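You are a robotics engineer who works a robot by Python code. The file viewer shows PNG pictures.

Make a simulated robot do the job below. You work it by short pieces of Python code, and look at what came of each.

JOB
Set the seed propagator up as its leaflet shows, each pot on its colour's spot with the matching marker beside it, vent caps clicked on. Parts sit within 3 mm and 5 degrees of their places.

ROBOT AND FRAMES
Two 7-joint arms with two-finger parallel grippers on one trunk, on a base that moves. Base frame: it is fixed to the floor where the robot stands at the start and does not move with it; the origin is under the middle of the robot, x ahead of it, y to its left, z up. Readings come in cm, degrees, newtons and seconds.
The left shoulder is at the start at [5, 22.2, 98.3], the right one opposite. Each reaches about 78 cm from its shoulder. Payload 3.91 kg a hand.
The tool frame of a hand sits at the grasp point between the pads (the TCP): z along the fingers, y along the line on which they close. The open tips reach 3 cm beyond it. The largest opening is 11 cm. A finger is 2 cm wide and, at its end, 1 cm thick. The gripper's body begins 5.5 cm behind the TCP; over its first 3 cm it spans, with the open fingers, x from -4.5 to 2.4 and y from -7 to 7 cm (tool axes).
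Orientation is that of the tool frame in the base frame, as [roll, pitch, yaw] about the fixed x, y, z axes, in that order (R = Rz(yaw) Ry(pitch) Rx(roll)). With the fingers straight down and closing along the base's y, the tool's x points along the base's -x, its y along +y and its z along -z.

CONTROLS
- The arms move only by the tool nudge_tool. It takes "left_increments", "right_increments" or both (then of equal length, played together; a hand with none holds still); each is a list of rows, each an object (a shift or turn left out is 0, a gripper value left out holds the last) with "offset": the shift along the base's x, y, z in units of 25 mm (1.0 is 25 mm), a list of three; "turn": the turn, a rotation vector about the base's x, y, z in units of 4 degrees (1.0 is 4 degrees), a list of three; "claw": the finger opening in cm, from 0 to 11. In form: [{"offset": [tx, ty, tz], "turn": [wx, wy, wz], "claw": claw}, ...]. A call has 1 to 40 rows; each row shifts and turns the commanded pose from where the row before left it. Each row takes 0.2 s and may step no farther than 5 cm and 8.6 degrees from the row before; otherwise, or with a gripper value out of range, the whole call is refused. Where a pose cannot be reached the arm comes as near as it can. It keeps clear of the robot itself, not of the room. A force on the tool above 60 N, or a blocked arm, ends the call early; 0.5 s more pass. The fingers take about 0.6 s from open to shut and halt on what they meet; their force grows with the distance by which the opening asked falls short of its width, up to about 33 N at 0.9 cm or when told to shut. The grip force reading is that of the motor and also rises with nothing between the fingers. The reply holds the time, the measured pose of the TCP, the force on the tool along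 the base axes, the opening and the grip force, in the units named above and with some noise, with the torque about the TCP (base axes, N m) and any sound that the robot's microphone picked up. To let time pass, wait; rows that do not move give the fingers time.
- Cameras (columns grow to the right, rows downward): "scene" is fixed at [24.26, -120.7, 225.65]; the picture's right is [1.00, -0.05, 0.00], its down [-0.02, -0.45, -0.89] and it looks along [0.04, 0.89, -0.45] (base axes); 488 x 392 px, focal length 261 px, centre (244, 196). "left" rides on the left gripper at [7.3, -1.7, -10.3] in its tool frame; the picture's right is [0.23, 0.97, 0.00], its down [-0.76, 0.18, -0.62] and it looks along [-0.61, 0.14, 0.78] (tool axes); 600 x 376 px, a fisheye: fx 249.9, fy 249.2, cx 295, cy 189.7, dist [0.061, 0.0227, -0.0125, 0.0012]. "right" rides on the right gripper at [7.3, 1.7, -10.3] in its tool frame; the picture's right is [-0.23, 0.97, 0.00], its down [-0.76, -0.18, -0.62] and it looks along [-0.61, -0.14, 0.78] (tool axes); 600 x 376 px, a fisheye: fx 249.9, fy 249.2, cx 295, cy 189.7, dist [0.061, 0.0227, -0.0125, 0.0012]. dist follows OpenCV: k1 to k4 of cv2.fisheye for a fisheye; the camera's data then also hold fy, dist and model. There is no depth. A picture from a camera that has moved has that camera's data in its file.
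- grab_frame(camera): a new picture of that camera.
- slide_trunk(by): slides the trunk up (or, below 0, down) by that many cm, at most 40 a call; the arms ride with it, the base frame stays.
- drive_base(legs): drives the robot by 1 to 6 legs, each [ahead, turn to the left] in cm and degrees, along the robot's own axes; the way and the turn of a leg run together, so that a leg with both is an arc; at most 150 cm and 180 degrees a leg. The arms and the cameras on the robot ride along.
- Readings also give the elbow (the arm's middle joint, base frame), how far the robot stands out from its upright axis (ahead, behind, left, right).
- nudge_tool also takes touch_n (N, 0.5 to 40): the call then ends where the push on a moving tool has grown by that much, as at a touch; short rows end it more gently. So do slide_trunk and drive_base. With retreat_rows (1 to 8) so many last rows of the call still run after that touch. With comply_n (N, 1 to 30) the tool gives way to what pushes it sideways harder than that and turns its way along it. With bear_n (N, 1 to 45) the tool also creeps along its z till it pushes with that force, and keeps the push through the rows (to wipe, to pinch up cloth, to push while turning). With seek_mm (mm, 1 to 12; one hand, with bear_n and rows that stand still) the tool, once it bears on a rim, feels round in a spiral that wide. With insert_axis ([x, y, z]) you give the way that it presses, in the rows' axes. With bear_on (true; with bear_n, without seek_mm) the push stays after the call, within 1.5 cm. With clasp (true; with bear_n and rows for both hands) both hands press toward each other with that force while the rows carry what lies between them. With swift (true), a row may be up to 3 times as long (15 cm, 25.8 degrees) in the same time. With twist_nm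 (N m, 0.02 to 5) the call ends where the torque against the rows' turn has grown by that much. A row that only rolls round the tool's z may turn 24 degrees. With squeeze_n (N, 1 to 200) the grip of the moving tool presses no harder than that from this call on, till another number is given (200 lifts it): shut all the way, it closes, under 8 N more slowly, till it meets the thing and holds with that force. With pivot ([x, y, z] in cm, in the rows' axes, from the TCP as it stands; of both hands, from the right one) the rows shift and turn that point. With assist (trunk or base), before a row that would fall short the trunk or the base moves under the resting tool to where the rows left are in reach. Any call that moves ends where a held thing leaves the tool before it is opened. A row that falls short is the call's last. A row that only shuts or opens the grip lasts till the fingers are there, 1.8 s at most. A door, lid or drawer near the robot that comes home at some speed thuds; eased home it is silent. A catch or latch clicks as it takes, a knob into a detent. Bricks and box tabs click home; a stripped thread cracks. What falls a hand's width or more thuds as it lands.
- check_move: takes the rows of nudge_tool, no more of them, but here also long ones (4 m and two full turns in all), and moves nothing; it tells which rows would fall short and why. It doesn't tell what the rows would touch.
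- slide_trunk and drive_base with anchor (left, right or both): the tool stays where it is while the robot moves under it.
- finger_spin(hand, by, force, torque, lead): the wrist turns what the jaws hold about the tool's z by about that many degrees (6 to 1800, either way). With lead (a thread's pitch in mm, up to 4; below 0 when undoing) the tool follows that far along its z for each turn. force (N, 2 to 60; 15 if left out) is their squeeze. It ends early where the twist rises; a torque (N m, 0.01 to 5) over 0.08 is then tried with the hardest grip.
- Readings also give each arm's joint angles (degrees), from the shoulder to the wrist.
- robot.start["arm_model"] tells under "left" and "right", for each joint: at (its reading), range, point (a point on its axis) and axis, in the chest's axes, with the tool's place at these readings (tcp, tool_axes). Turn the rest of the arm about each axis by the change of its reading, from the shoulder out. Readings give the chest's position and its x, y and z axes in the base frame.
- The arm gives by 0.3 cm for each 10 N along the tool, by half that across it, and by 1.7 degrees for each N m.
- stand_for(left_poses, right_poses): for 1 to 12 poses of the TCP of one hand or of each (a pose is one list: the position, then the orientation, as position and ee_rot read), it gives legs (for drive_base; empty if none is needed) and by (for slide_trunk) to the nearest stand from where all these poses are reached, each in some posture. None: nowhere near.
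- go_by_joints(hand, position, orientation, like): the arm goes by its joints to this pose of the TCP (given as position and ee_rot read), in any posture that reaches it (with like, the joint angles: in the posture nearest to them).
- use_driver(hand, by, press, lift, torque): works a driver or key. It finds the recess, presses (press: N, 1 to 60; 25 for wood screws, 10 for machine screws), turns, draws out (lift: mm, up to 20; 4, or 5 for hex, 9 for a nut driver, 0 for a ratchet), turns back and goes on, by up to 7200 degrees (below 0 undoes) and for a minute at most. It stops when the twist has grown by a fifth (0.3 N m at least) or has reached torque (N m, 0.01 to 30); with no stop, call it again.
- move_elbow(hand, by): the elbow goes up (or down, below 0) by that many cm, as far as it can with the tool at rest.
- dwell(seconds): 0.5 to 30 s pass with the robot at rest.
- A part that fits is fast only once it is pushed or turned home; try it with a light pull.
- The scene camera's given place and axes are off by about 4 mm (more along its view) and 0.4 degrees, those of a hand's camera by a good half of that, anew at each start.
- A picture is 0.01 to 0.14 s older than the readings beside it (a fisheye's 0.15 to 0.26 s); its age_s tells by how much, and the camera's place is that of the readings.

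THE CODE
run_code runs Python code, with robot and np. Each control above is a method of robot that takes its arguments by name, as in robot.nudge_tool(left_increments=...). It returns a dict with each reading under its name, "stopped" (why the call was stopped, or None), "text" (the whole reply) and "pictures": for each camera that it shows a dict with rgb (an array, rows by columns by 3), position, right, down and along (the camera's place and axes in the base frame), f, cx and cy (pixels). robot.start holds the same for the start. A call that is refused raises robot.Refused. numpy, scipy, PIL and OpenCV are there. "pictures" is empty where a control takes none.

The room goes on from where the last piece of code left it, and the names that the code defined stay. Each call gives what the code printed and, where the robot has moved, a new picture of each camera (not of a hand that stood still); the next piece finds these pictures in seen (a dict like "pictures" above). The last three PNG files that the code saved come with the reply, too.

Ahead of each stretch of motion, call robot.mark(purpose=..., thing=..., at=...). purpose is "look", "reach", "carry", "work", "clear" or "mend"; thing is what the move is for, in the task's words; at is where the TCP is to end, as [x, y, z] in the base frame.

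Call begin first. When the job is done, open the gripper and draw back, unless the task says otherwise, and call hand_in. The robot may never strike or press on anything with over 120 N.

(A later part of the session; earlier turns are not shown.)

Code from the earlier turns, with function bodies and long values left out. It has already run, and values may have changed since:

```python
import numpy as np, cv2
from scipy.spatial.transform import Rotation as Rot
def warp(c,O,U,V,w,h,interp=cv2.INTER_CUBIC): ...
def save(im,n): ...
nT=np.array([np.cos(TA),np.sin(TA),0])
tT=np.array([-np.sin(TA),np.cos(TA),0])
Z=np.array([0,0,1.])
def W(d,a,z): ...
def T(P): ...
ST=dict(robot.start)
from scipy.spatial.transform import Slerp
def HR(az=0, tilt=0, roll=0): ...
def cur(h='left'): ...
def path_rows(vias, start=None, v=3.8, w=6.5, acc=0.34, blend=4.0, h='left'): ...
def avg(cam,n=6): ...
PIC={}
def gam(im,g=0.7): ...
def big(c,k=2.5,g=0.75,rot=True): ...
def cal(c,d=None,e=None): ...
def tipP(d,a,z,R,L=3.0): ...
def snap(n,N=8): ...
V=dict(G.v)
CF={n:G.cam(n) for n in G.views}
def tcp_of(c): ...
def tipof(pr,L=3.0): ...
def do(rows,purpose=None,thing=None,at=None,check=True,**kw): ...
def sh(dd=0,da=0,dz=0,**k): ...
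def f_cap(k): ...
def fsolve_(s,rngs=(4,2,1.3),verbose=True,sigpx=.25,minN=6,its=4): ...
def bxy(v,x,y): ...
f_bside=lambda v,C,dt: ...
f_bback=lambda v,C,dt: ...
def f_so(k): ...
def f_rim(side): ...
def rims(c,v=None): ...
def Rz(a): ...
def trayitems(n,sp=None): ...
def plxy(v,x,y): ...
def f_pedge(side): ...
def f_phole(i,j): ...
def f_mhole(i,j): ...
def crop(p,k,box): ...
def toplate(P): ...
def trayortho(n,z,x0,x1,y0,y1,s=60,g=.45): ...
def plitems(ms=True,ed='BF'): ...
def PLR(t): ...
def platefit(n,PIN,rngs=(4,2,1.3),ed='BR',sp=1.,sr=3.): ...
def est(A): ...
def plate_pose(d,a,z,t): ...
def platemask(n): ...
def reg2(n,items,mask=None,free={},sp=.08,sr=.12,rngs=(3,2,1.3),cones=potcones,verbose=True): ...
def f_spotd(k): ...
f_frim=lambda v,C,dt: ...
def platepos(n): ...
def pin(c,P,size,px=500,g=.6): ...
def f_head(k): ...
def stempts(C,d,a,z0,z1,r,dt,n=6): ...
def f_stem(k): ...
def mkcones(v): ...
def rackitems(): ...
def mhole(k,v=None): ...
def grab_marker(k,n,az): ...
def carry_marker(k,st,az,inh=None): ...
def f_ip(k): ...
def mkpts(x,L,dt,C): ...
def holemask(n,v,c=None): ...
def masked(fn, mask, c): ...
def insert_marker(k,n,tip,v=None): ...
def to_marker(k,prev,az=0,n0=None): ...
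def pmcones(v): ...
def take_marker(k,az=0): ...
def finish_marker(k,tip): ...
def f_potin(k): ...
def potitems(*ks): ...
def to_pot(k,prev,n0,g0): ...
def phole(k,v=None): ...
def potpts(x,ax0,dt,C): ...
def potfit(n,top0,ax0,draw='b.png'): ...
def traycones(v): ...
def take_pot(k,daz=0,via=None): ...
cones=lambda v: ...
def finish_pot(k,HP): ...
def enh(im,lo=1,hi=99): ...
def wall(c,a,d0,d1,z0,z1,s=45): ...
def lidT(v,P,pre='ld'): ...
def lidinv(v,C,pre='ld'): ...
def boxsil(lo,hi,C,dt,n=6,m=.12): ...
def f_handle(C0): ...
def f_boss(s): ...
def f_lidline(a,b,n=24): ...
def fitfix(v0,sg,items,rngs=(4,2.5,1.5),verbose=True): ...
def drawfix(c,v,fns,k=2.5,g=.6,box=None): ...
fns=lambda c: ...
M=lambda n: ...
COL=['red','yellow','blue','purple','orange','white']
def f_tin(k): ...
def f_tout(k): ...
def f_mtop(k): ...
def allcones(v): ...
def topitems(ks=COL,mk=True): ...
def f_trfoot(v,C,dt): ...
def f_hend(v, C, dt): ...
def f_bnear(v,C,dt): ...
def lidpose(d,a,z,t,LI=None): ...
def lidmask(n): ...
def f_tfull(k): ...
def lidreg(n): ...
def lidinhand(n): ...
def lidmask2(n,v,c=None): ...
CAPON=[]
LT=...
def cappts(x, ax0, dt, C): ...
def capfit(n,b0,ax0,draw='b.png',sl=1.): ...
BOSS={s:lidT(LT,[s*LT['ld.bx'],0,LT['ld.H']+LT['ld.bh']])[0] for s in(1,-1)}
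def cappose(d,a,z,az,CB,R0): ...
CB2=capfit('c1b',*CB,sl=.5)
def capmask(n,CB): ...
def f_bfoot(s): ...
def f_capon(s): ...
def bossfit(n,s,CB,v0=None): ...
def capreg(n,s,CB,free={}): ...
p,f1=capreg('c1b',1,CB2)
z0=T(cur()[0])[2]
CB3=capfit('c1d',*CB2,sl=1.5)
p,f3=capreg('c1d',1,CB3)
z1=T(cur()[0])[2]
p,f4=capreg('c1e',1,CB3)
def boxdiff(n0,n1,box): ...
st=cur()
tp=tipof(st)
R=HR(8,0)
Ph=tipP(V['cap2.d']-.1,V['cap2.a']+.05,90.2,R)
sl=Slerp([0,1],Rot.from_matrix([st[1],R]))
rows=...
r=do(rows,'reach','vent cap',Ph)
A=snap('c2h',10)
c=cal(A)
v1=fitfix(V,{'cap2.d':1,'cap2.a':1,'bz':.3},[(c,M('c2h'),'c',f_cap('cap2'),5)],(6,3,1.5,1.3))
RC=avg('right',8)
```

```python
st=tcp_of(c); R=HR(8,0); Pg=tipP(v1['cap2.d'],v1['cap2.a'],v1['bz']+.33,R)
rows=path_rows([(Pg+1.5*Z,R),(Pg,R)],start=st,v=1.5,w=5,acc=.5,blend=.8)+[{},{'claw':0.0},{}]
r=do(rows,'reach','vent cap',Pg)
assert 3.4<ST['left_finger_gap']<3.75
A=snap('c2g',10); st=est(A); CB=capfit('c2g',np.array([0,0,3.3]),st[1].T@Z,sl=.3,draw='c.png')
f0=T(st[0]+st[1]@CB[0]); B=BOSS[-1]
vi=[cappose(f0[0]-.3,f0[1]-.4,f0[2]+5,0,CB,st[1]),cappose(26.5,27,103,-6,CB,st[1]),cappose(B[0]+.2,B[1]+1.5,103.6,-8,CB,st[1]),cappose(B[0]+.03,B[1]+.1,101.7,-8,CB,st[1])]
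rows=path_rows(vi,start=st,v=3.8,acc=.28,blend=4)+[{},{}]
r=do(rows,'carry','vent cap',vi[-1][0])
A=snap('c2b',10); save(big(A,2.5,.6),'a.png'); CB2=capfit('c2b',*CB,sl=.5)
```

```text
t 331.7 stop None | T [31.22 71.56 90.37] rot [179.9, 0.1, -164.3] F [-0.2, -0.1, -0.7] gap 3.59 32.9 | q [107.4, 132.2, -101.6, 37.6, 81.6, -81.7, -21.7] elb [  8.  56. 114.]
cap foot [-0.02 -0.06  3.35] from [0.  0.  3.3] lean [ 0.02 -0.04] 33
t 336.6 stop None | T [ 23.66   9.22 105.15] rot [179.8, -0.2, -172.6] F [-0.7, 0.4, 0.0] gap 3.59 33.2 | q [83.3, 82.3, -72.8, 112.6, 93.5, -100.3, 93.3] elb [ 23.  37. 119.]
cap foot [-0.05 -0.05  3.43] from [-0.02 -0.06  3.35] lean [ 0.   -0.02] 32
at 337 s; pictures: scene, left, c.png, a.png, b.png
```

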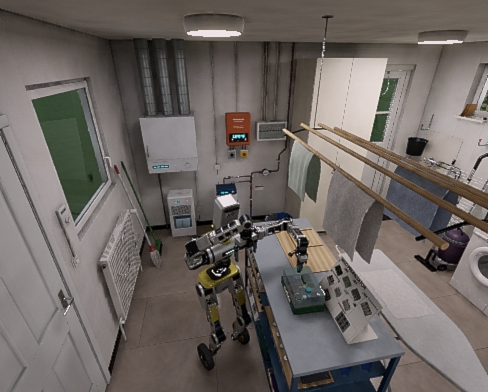

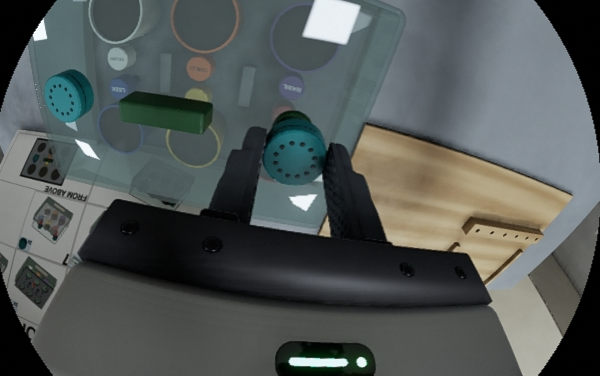

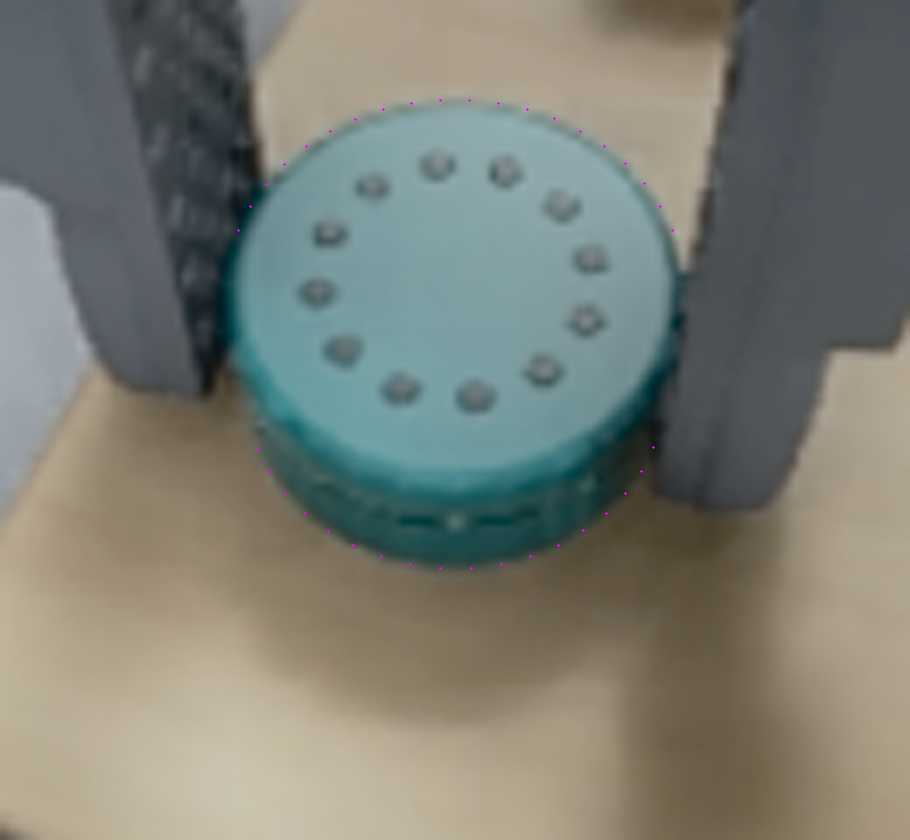

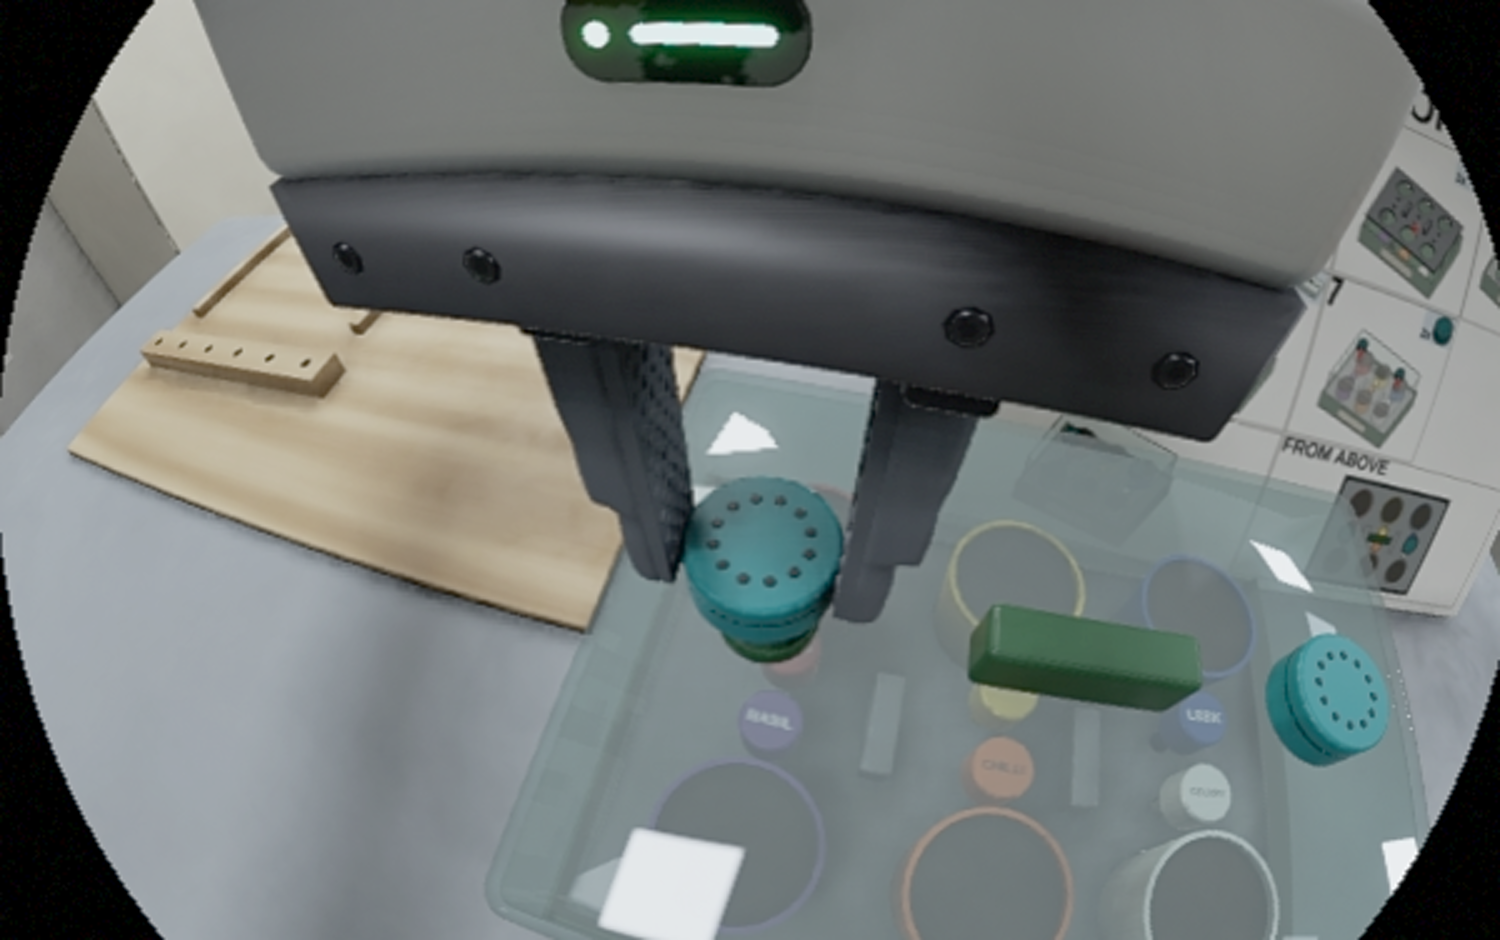

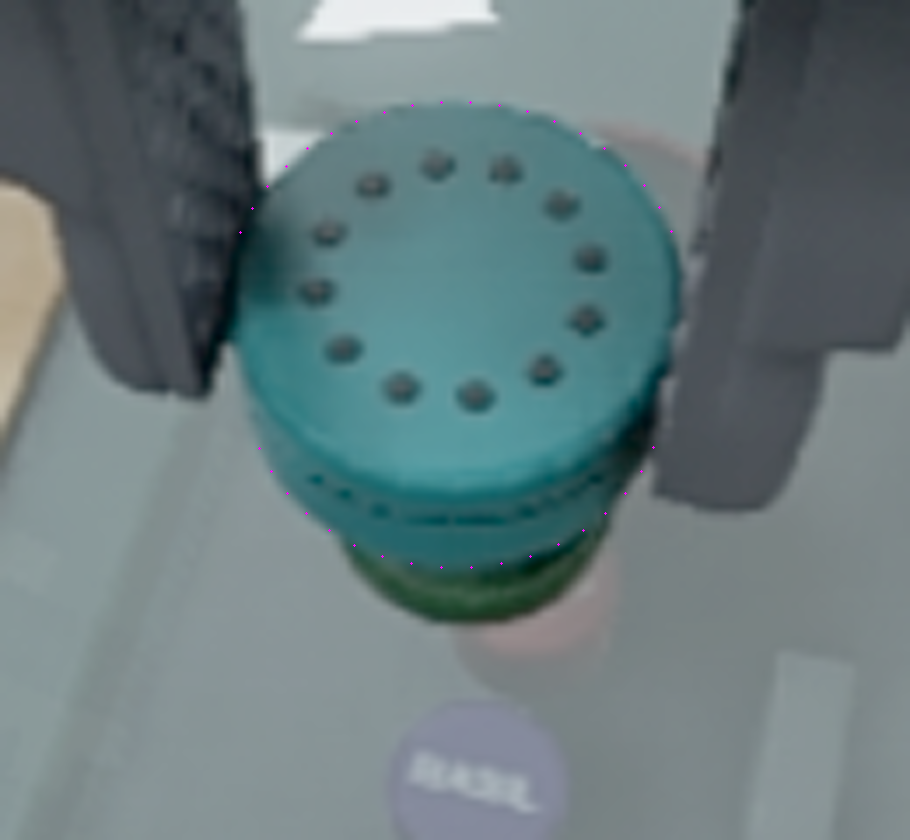

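```python
CB2=((CB[0]+CB2[0])/2,CB2[1])
v2,f,B,st=bossfit('c2b',-1,CB2); off0=f-B
p,f1=capreg('c2b',-1,CB2); print('by pots',np.round(f1-BOSS[-1]+[0,0,LT['ld.bh']],2))
```

```text
h 28 1.04; this 20 0.08; other 32 0.17
ld.d=23.40(0.01), ld.a=0.40(0.01), ld.t=-91.13(0.05), ld.z=90.28(0.02)
cap foot [ 23.59   9.07 101.61] boss foot [23.57  8.92 99.16] diff [0.02 0.15 2.45] up [ 0.002 -0.001  1.   ]
c2b/tyellow:in 15 0.75; c2b/tblue:in 17 0.52; c2b/tmblue 12 0.30; c2b/tpurple:in 18 0.10; c2b/tmpurple 16 0.14; c2b/torange:in 16 0.10; c2b/tmorange 20 0.36; c2b/twhite:in 15 0.12; c2b/tmwhite 23 0.24; c2b/!other 27 0.61
view adj [ 0.04 -0.05 -0.07  0.02 -0.    0.04] cap foot [ 23.62   9.02 101.55]
by pots [0.06 0.16 2.36]
at 337 s; pictures: a.png
```

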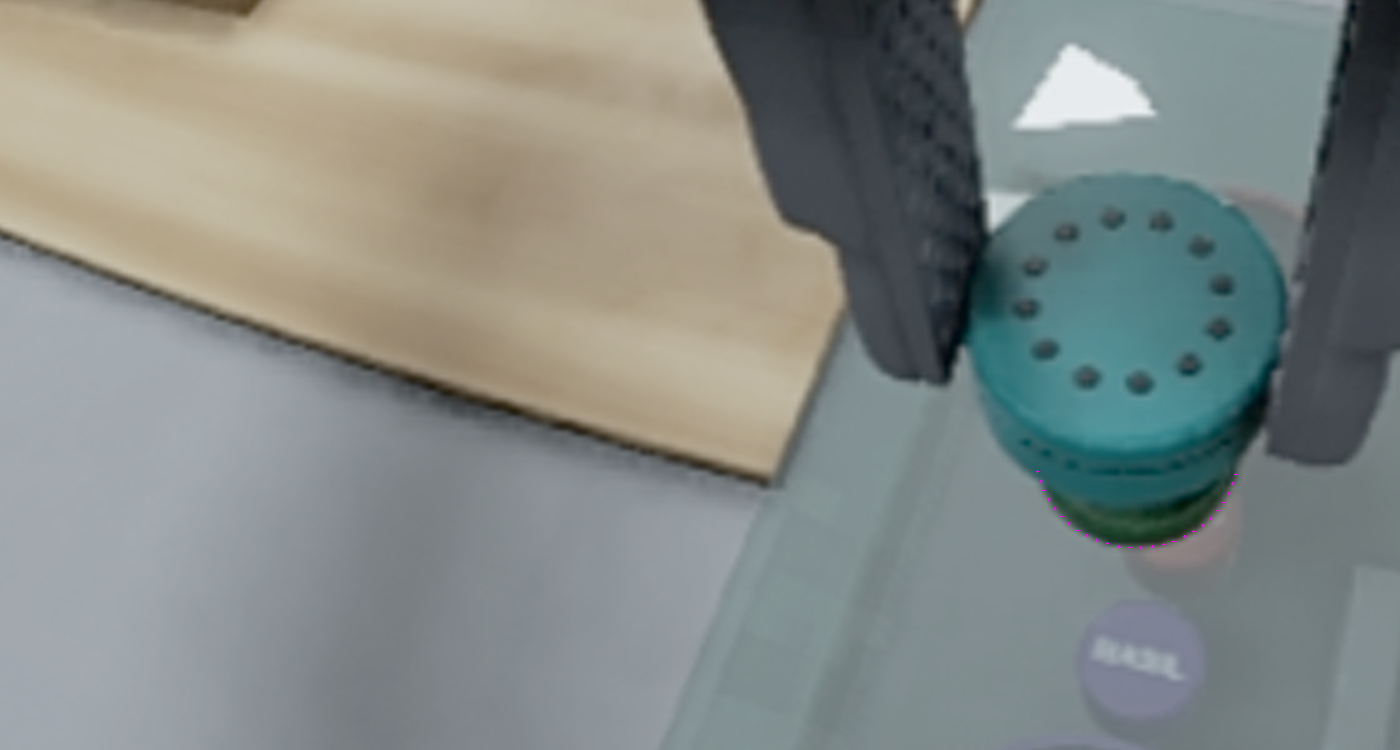

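```python
rows=[sh(-.02,-.2,-.35),sh(dz=-.5),sh(dz=-.45)]+[sh(dz=-.2)]*7
r=do(rows,'carry','vent cap',cur()[0]-2.0*Z,touch_n=4)
A=snap('c2c',10); p,f2=capreg('c2c',-1,CB2); o=f2-f1+off0; print('offset now',np.round(o,2))
if r['stopped'] and np.hypot(o[0]-.02,o[1]+.05)<.15:
    z0=T(cur()[0])[2]
    r=do([sh(-.6*(o[0]-.02),-.6*(o[1]+.05),-.15)]+[sh(dz=-.12)]*8,'work','vent cap',cur()[0]-.5*Z,touch_n=20); print('down',round(z0-T(cur()[0])[2],2),r['left_ft_torque'])
    A=snap('c2d',10); CB3=capfit('c2d',*CB2,sl=1.); p,f3=capreg('c2d',-1,CB2); print('offset now',np.round(f3-f1+off0,2))
```

```text
t 339.1 stop stopped in row 10 (left hand): the force on the tool changed by as much as was asked; the commanded pose now lies on the row's line, as far along as the tool got | T [ 23.64   8.86 103.  ] rot [179.8, -0.1, -172.6] F [-0.9, -0.4, 0.4] gap 3.59 32.5 | q [80.5, 82.5, -74.1, 113.1, 91.6, -96.6, 93.4] elb [ 23.  37. 119.]
["stopped in row 10 (left hand): the force on the tool changed by as much as was asked; the commanded pose now lies on the row's line, as far along as the tool got"]
c2c/tred:in 6 0.38; c2c/tyellow:in 11 0.84; c2c/tmyellow 8 0.32; c2c/tblue:in 14 0.47; c2c/tmblue 13 0.22; c2c/tpurple:in 18 0.15; c2c/tmpurple 14 0.15; c2c/torange:in 16 0.13; c2c/tmorange 19 0.38; c2c/twhite:in 15 0.11; c2c/tmwhite 23 0.26; c2c/!other 23 0.40
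view adj [-0.1  -0.06 -0.13 -0.01  0.01  0.14] cap foot [23.55  8.84 99.36]
offset now [-0.04 -0.02  0.26]
t 341.7 stop stopped in row 9 (left hand): the force on the tool changed by as much as was asked; the commanded pose now lies on the row's line, as far along as the tool got | T [ 23.63   8.86 102.79] rot [-179.8, 0.1, -172.8] F [-2.4, 0.7, 3.3] gap 3.59 32.7 | q [80.1, 82.5, -73.9, 113.1, 91.3, -96.1, 93.2] elb [ 23.  37. 119.]
['heard: snap', "stopped in row 9 (left hand): the force on the tool changed by as much as was asked; the commanded pose now lies on the row's line, as far along as the tool got"]
down 0.21 [-0.07, 0.03, -0.03]
cap foot [-0.07 -0.04  3.45] from [-0.03 -0.05  3.39] lean [0.03 0.17] 33
c2d/tred:in 6 0.33; c2d/tyellow:in 10 0.80; c2d/tmyellow 10 0.35; c2d/tblue:in 14 0.49; c2d/tmblue 16 0.32; c2d/tpurple:in 18 0.12; c2d/tmpurple 16 0.37; c2d/torange:in 16 0.10; c2d/tmorange 20 0.31; c2d/twhite:in 15 0.22; c2d/tmwhite 22 0.50; c2d/!other 31 0.45
view adj [ 0.09  0.02 -0.1   0.04  0.    0.12] cap foot [23.57  8.73 99.22]
offset now [-0.03 -0.14  0.13]
at 342 s; pictures: scene, left, b.png
```

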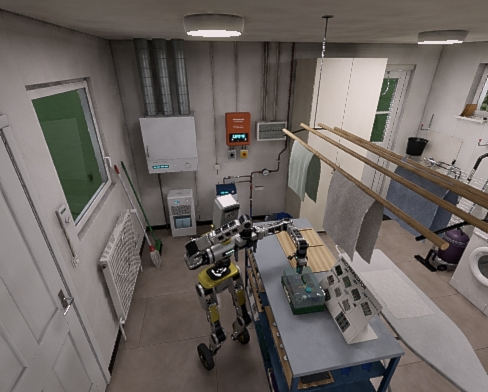

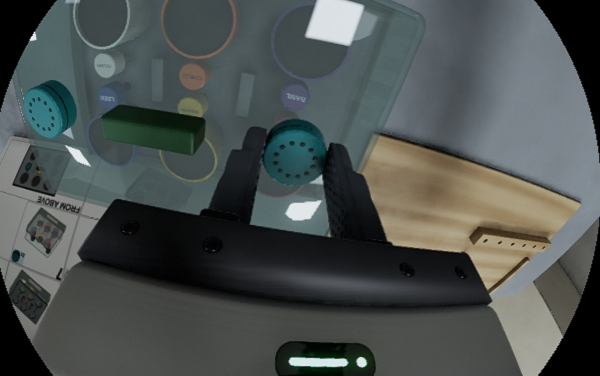

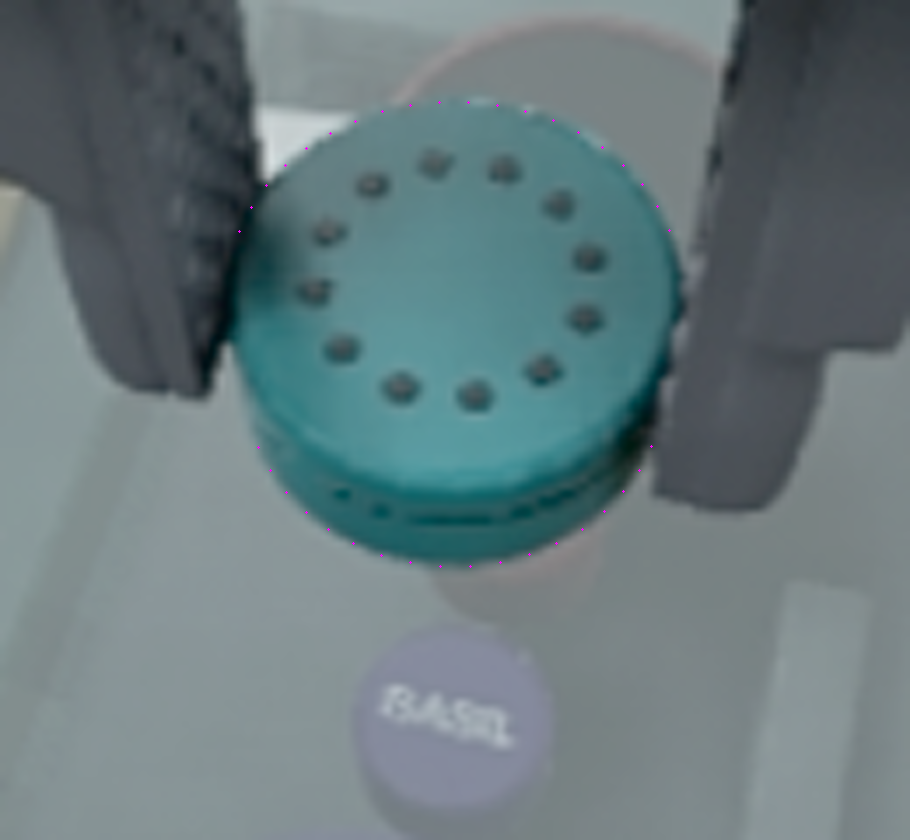

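```python
z1=T(cur()[0])[2]
r=do([sh(dz=.18),sh(dz=.17),{},{},{},{}],'work','vent cap',cur()[0]+.2*Z); print('up',round(T(cur()[0])[2]-z1,2),r.get('left_mean force'),r['left_ft_torque'])
```

```text
t 342.9 stop None | T [ 23.62   8.95 102.97] rot [179.9, 0.0, -172.6] F [-1.3, -0.8, -1.8] gap 3.59 33.5 | q [80.2, 82.5, -73.7, 113.1, 91.4, -96.7, 93.4] elb [ 23.  37. 119.]
up 0.18 [-0.26, -0.01, -2.24] [0.05, 0.01, -0.05]
at 343 s; pictures: scene
```

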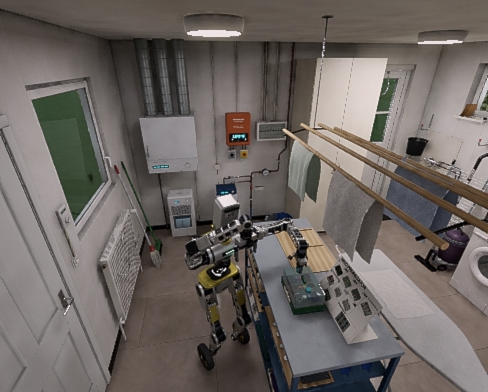

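```python
CAPON.append(-1)
do([sh(dz=-.22),{},{'claw':5.0}],'clear','vent cap',cur()[0]-.18*Z)
st=cur(); tp=tipof(st); R=HR(-8,0); Pe=W(12.5,5,113)
rows=path_rows([(tipP(tp[0],tp[1],104.5,st[1]),st[1]),(Pe,R,11.0)],start=st,blend=2.5,v=3.0,acc=.35)+[{},{}]
r=do(rows,'clear','seed propagator',Pe)
A=snap('end',12); save(big(A,2.5,.6),'a.png')
RC=avg('right',10); save(cv2.resize(gam(RC['rgb'][0:160,390:560],.6),None,fx=6,fy=6,interpolation=cv2.INTER_CUBIC),'b.png')
```

```text
t 343.8 stop None | T [ 23.6    8.94 102.64] rot [-179.9, 0.0, -172.7] F [0.2, 0.1, 0.8] gap 5.08 0.0 | q [79.9, 82.6, -73.9, 113.3, 91.2, -96.1, 93.4] elb [ 23.  37. 119.]
t 346.1 stop None | T [ 12.45   4.86 113.1 ] rot [179.7, -0.2, 179.7] F [-0.3, 0.2, 1.1] gap 11.01 0.0 | q [94.1, 65.2, -68.3, 119.6, 105.1, -111.2, 112.7] elb [ 25.  29. 121.]
at 346 s; pictures: scene, left, a.png, b.png
```

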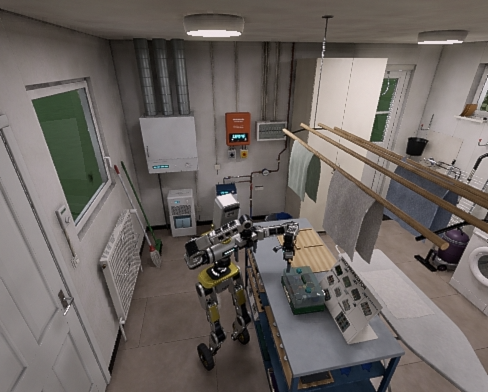

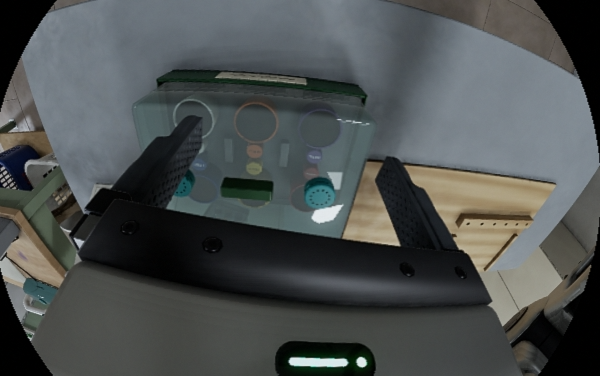

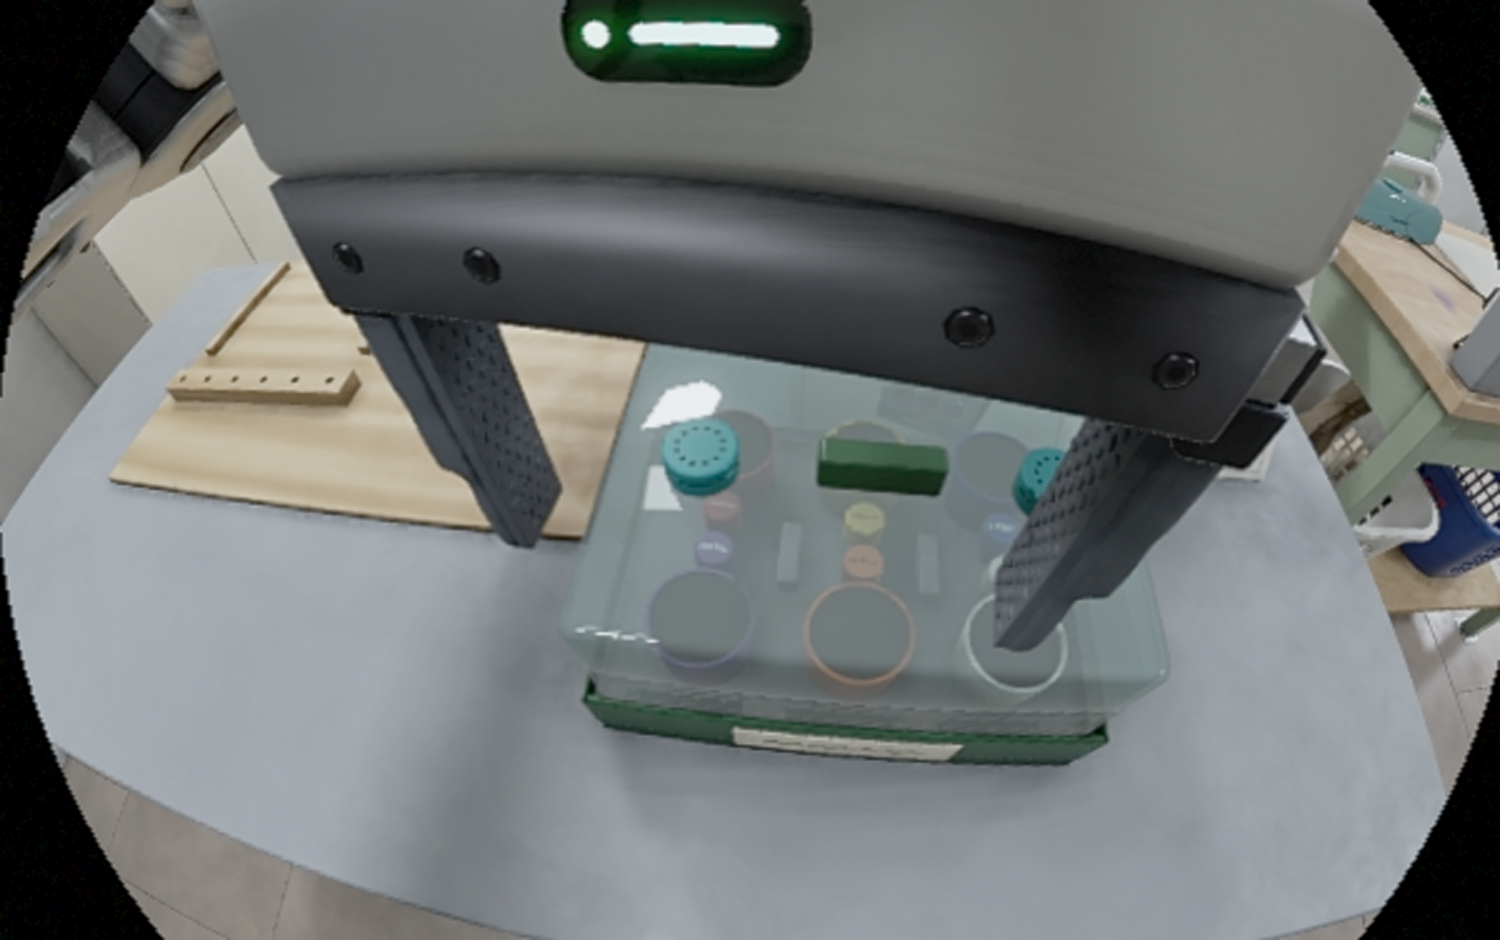

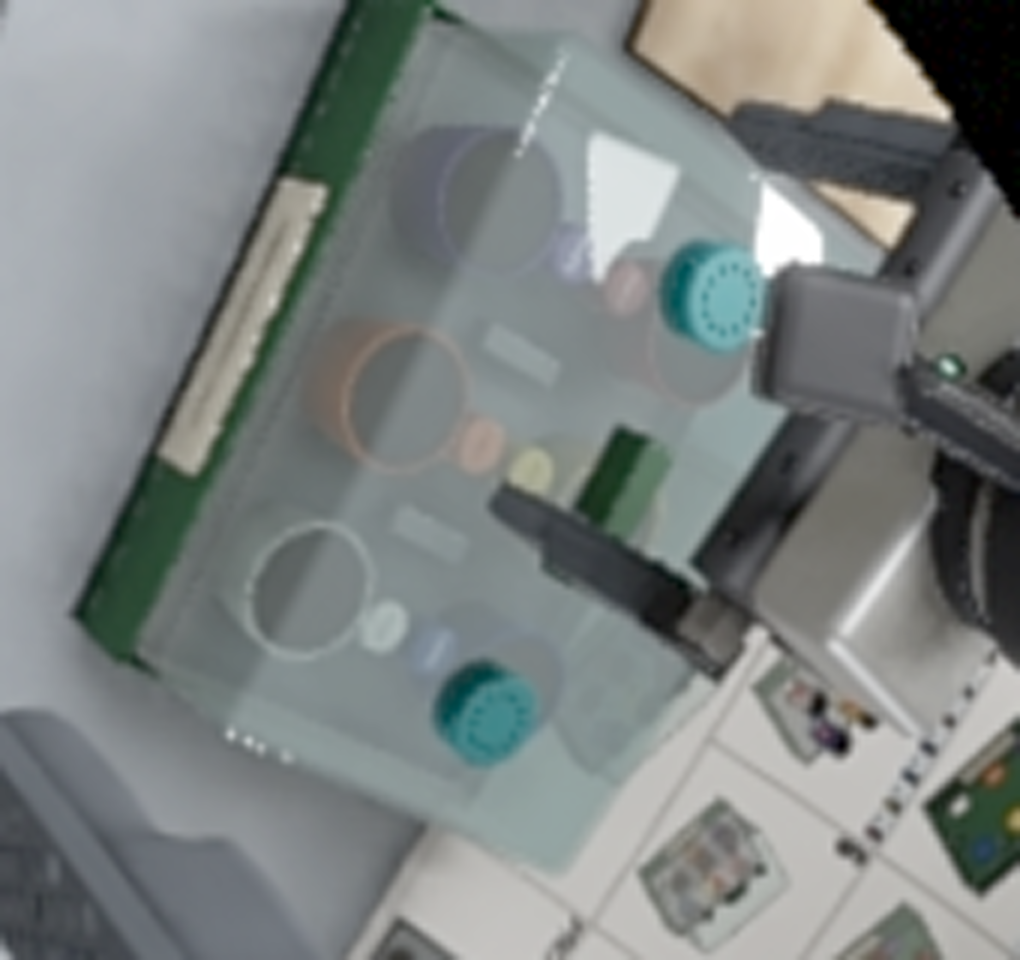

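```python
n='end'; c=cal(PIC[n]); m=lidmask2(n,LT)
items=[(a,b,dict(thr=2.)) for a,b in topitems() if not(a[1:] in COL)]+[('foot',f_trfoot)]
V['tb.z']=85.29
p=reg2(n,items,mask=m,cones=allcones,rngs=(3,2,1.3,1.2),sp=.2,sr=.12)
c=CF[n]; m=M(n); v0=dict(LT); v0.update({'co1.z':.05,'co-1.z':.05})
it=[(c,m,'h',f_handle(lidinv(LT,c['position'])),6),(c,m,'c1',f_capon(1),5),(c,m,'c2',f_capon(-1),5),(c,m,'L',f_lidline((-1,-.9,.96),(-1,.6,.96)),1.5),(c,m,'R',f_lidline((1,-.9,.96),(1,-.3,.96)),1.5)]
v=fitfix(v0,{'ld.d':.3,'ld.a':.3,'ld.t':1,'ld.z':.3},it,(3,2,1.3))
im=drawfix(c,v,[i[3] for i in it]+[f_tin(k) for k in COL]+[f_mtop(k) for k in COL],k=5,box=(120,55,390,245)); save(im,'a.png')
lf=lambda n,a0,a1,u0,u1,s=40:gam(warp(CF[n],W(36.8+u1*.45,a1,85.6+u1*.893),-tT/s,-(nT*.45+Z*.893)/s,int((a1-a0)*s),int((u1-u0)*s)),.7)
save(np.hstack([lf('pred3',-12,4,-1,13,50),lf('c1b',-33,-17,-1,13,50)]),'b.png')
```

```text
end/tred:in 12 0.23; end/tmred 12 0.17; end/tyellow:in 6 0.52; end/tmyellow 19 0.29; end/tblue:in 9 0.75; end/tmblue 12 0.21; end/tpurple:in 21 0.18; end/tmpurple 12 0.24; end/torange:in 24 0.12; end/tmorange 17 0.11; end/twhite:in 16 0.07; end/foot 24 0.76
view adj [-0.02  0.08  0.01 -0.01  0.05  0.14] sd [0.05 0.06 0.05 0.1  0.09 0.06]

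h 36 0.67; c1 8 0.96; c2 26 0.45; L 23 0.14; R 16 0.10
ld.d=23.40(0.03), ld.a=0.39(0.01), ld.t=-90.08(0.14), ld.z=90.49(0.02)
Traceback (most recent call last):
  File "code134", line 9, in <module>
    im=drawfix(c,v,[i[3] for i in it]+[f_tin(k) for k in COL]+[f_mtop(k) for k in COL],k=5,box=(120,55,390,245)); save(im,'a.png')
  File "code101", line 56, in drawfix
    for u in proj(c,fn(v,c['position'],0.)):
                    ~~^^^^^^^^^^^^^^^^^^^^
  File "code106", line 3, in <lambda>
    def f_tin(k): return lambda v,C,dt: circ(v['t'+k+'.d'],v['t'+k+'.a'],v['t'+k+'.z'],v['t.ri'],PH[::2]+dt)
                                             ~^^^^^^^^^^^^
KeyError: 'tred.d'
at 346 s; pictures: none, as the robot has not moved
```

```python
def dots(n,P,rad=1.08):
    c=CF[n]; s=40; im=warp(c,W(P[0]+2,P[1]+2,P[2]),-tT/s,-nT/s,4*s,4*s).astype(np.float32).mean(-1)
    g=cv2.GaussianBlur(im,(0,0),6)-cv2.GaussianBlur(im,(0,0),2.5); best=(-1e9,)
    for du in np.arange(-16,17,1.):
        for dv in np.arange(-16,17,1.):
            for r_ in(rad*s-2,rad*s,rad*s+2):
                for ph in np.radians(np.arange(0,30,3.)):
                    a=ph+np.arange(12)*np.pi/6; sc=g[np.round(80+dv+r_*np.sin(a)).astype(int),np.round(80+du+r_*np.cos(a)).astype(int)].sum()
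                    if sc>best[0]: best=(sc,du,dv,r_)
    return np.round([P[0]-best[2]/s,P[1]-best[1]/s,best[3]/s],2)
zt=99.22+1.48
print('cap 2 (end)',dots('end',[*BOSS[-1][:2],zt]),'boss',np.round(BOSS[-1][:2],2))
print('cap 1 (last press)',dots('c2d',[*BOSS[1][:2],zt]),dots('c2b',[*BOSS[1][:2],zt]),'boss',np.round(BOSS[1][:2],2))
vv={**V,**v0}
im=drawfix(c,vv,[i[3] for i in it]+[f_lidline((-.95,-1,.13),(.95,-1,.13))]+[f_tin(k) for k in COL]+[f_mtop(k) for k in COL],k=5,box=(120,55,390,245)); save(im,'a.png')
lf=lambda n,a0,a1,u0,u1,s=40:gam(warp(CF[n],W(36.8+u1*.45,a1,85.6+u1*.893),-tT/s,-(nT*.45+Z*.893)/s,int((a1-a0)*s),int((u1-u0)*s)),.7)
save(np.hstack([lf('pred3',-12,4,-1,13,45),lf('c1b',-33,-17,-1,13,45)]),'b.png')
```

```text
cap 2 (end) [23.63  8.84  1.08] boss [23.55  8.87]
cap 1 (last press) [23.25 -8.19  1.08] [23.25 -8.14  1.08] boss [23.18 -8.16]
at 346 s; pictures: a.png, b.png
```

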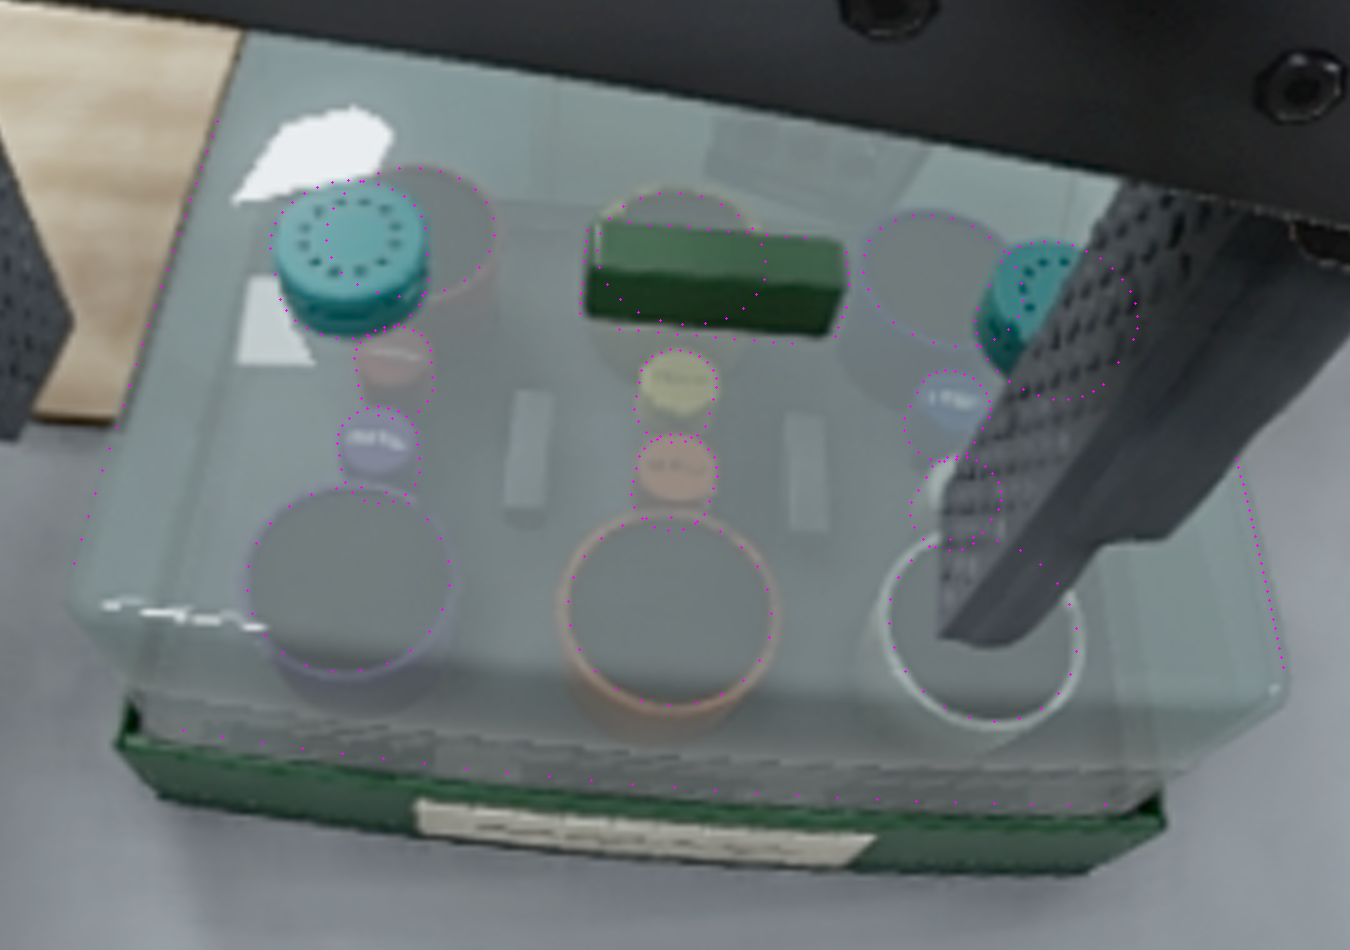

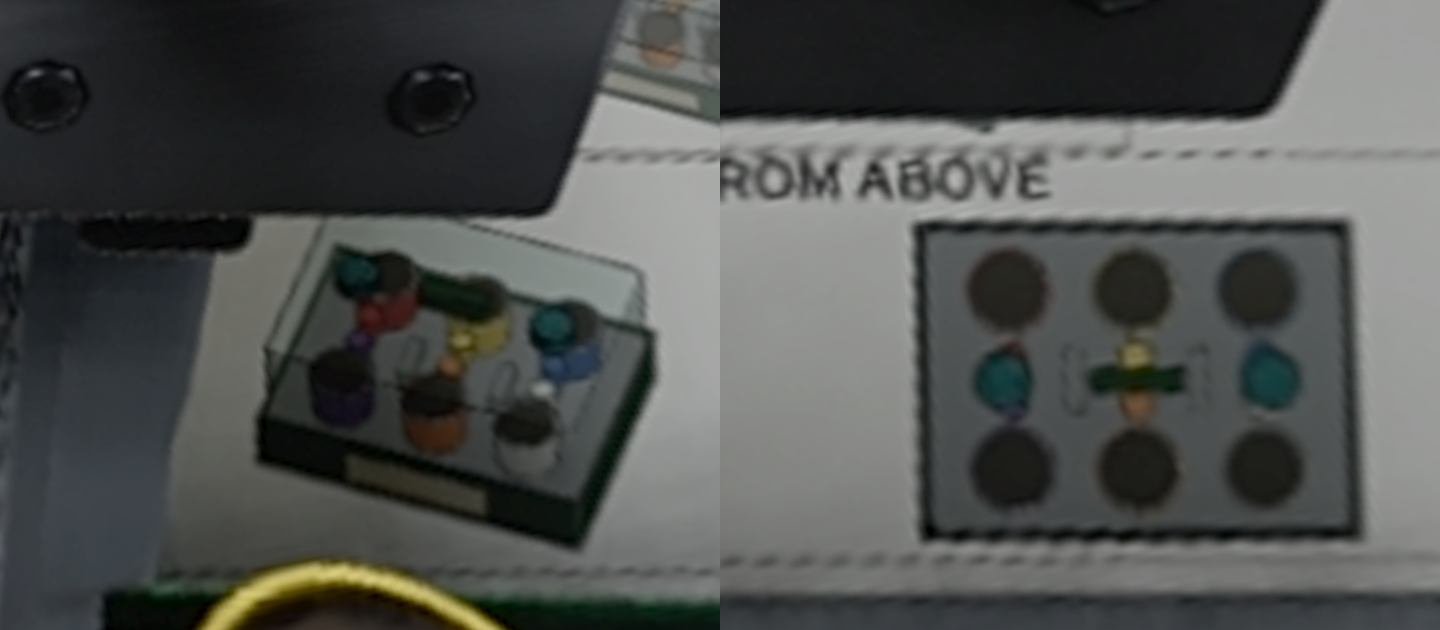

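Request:
hand_in()

```text
Handed in.
```

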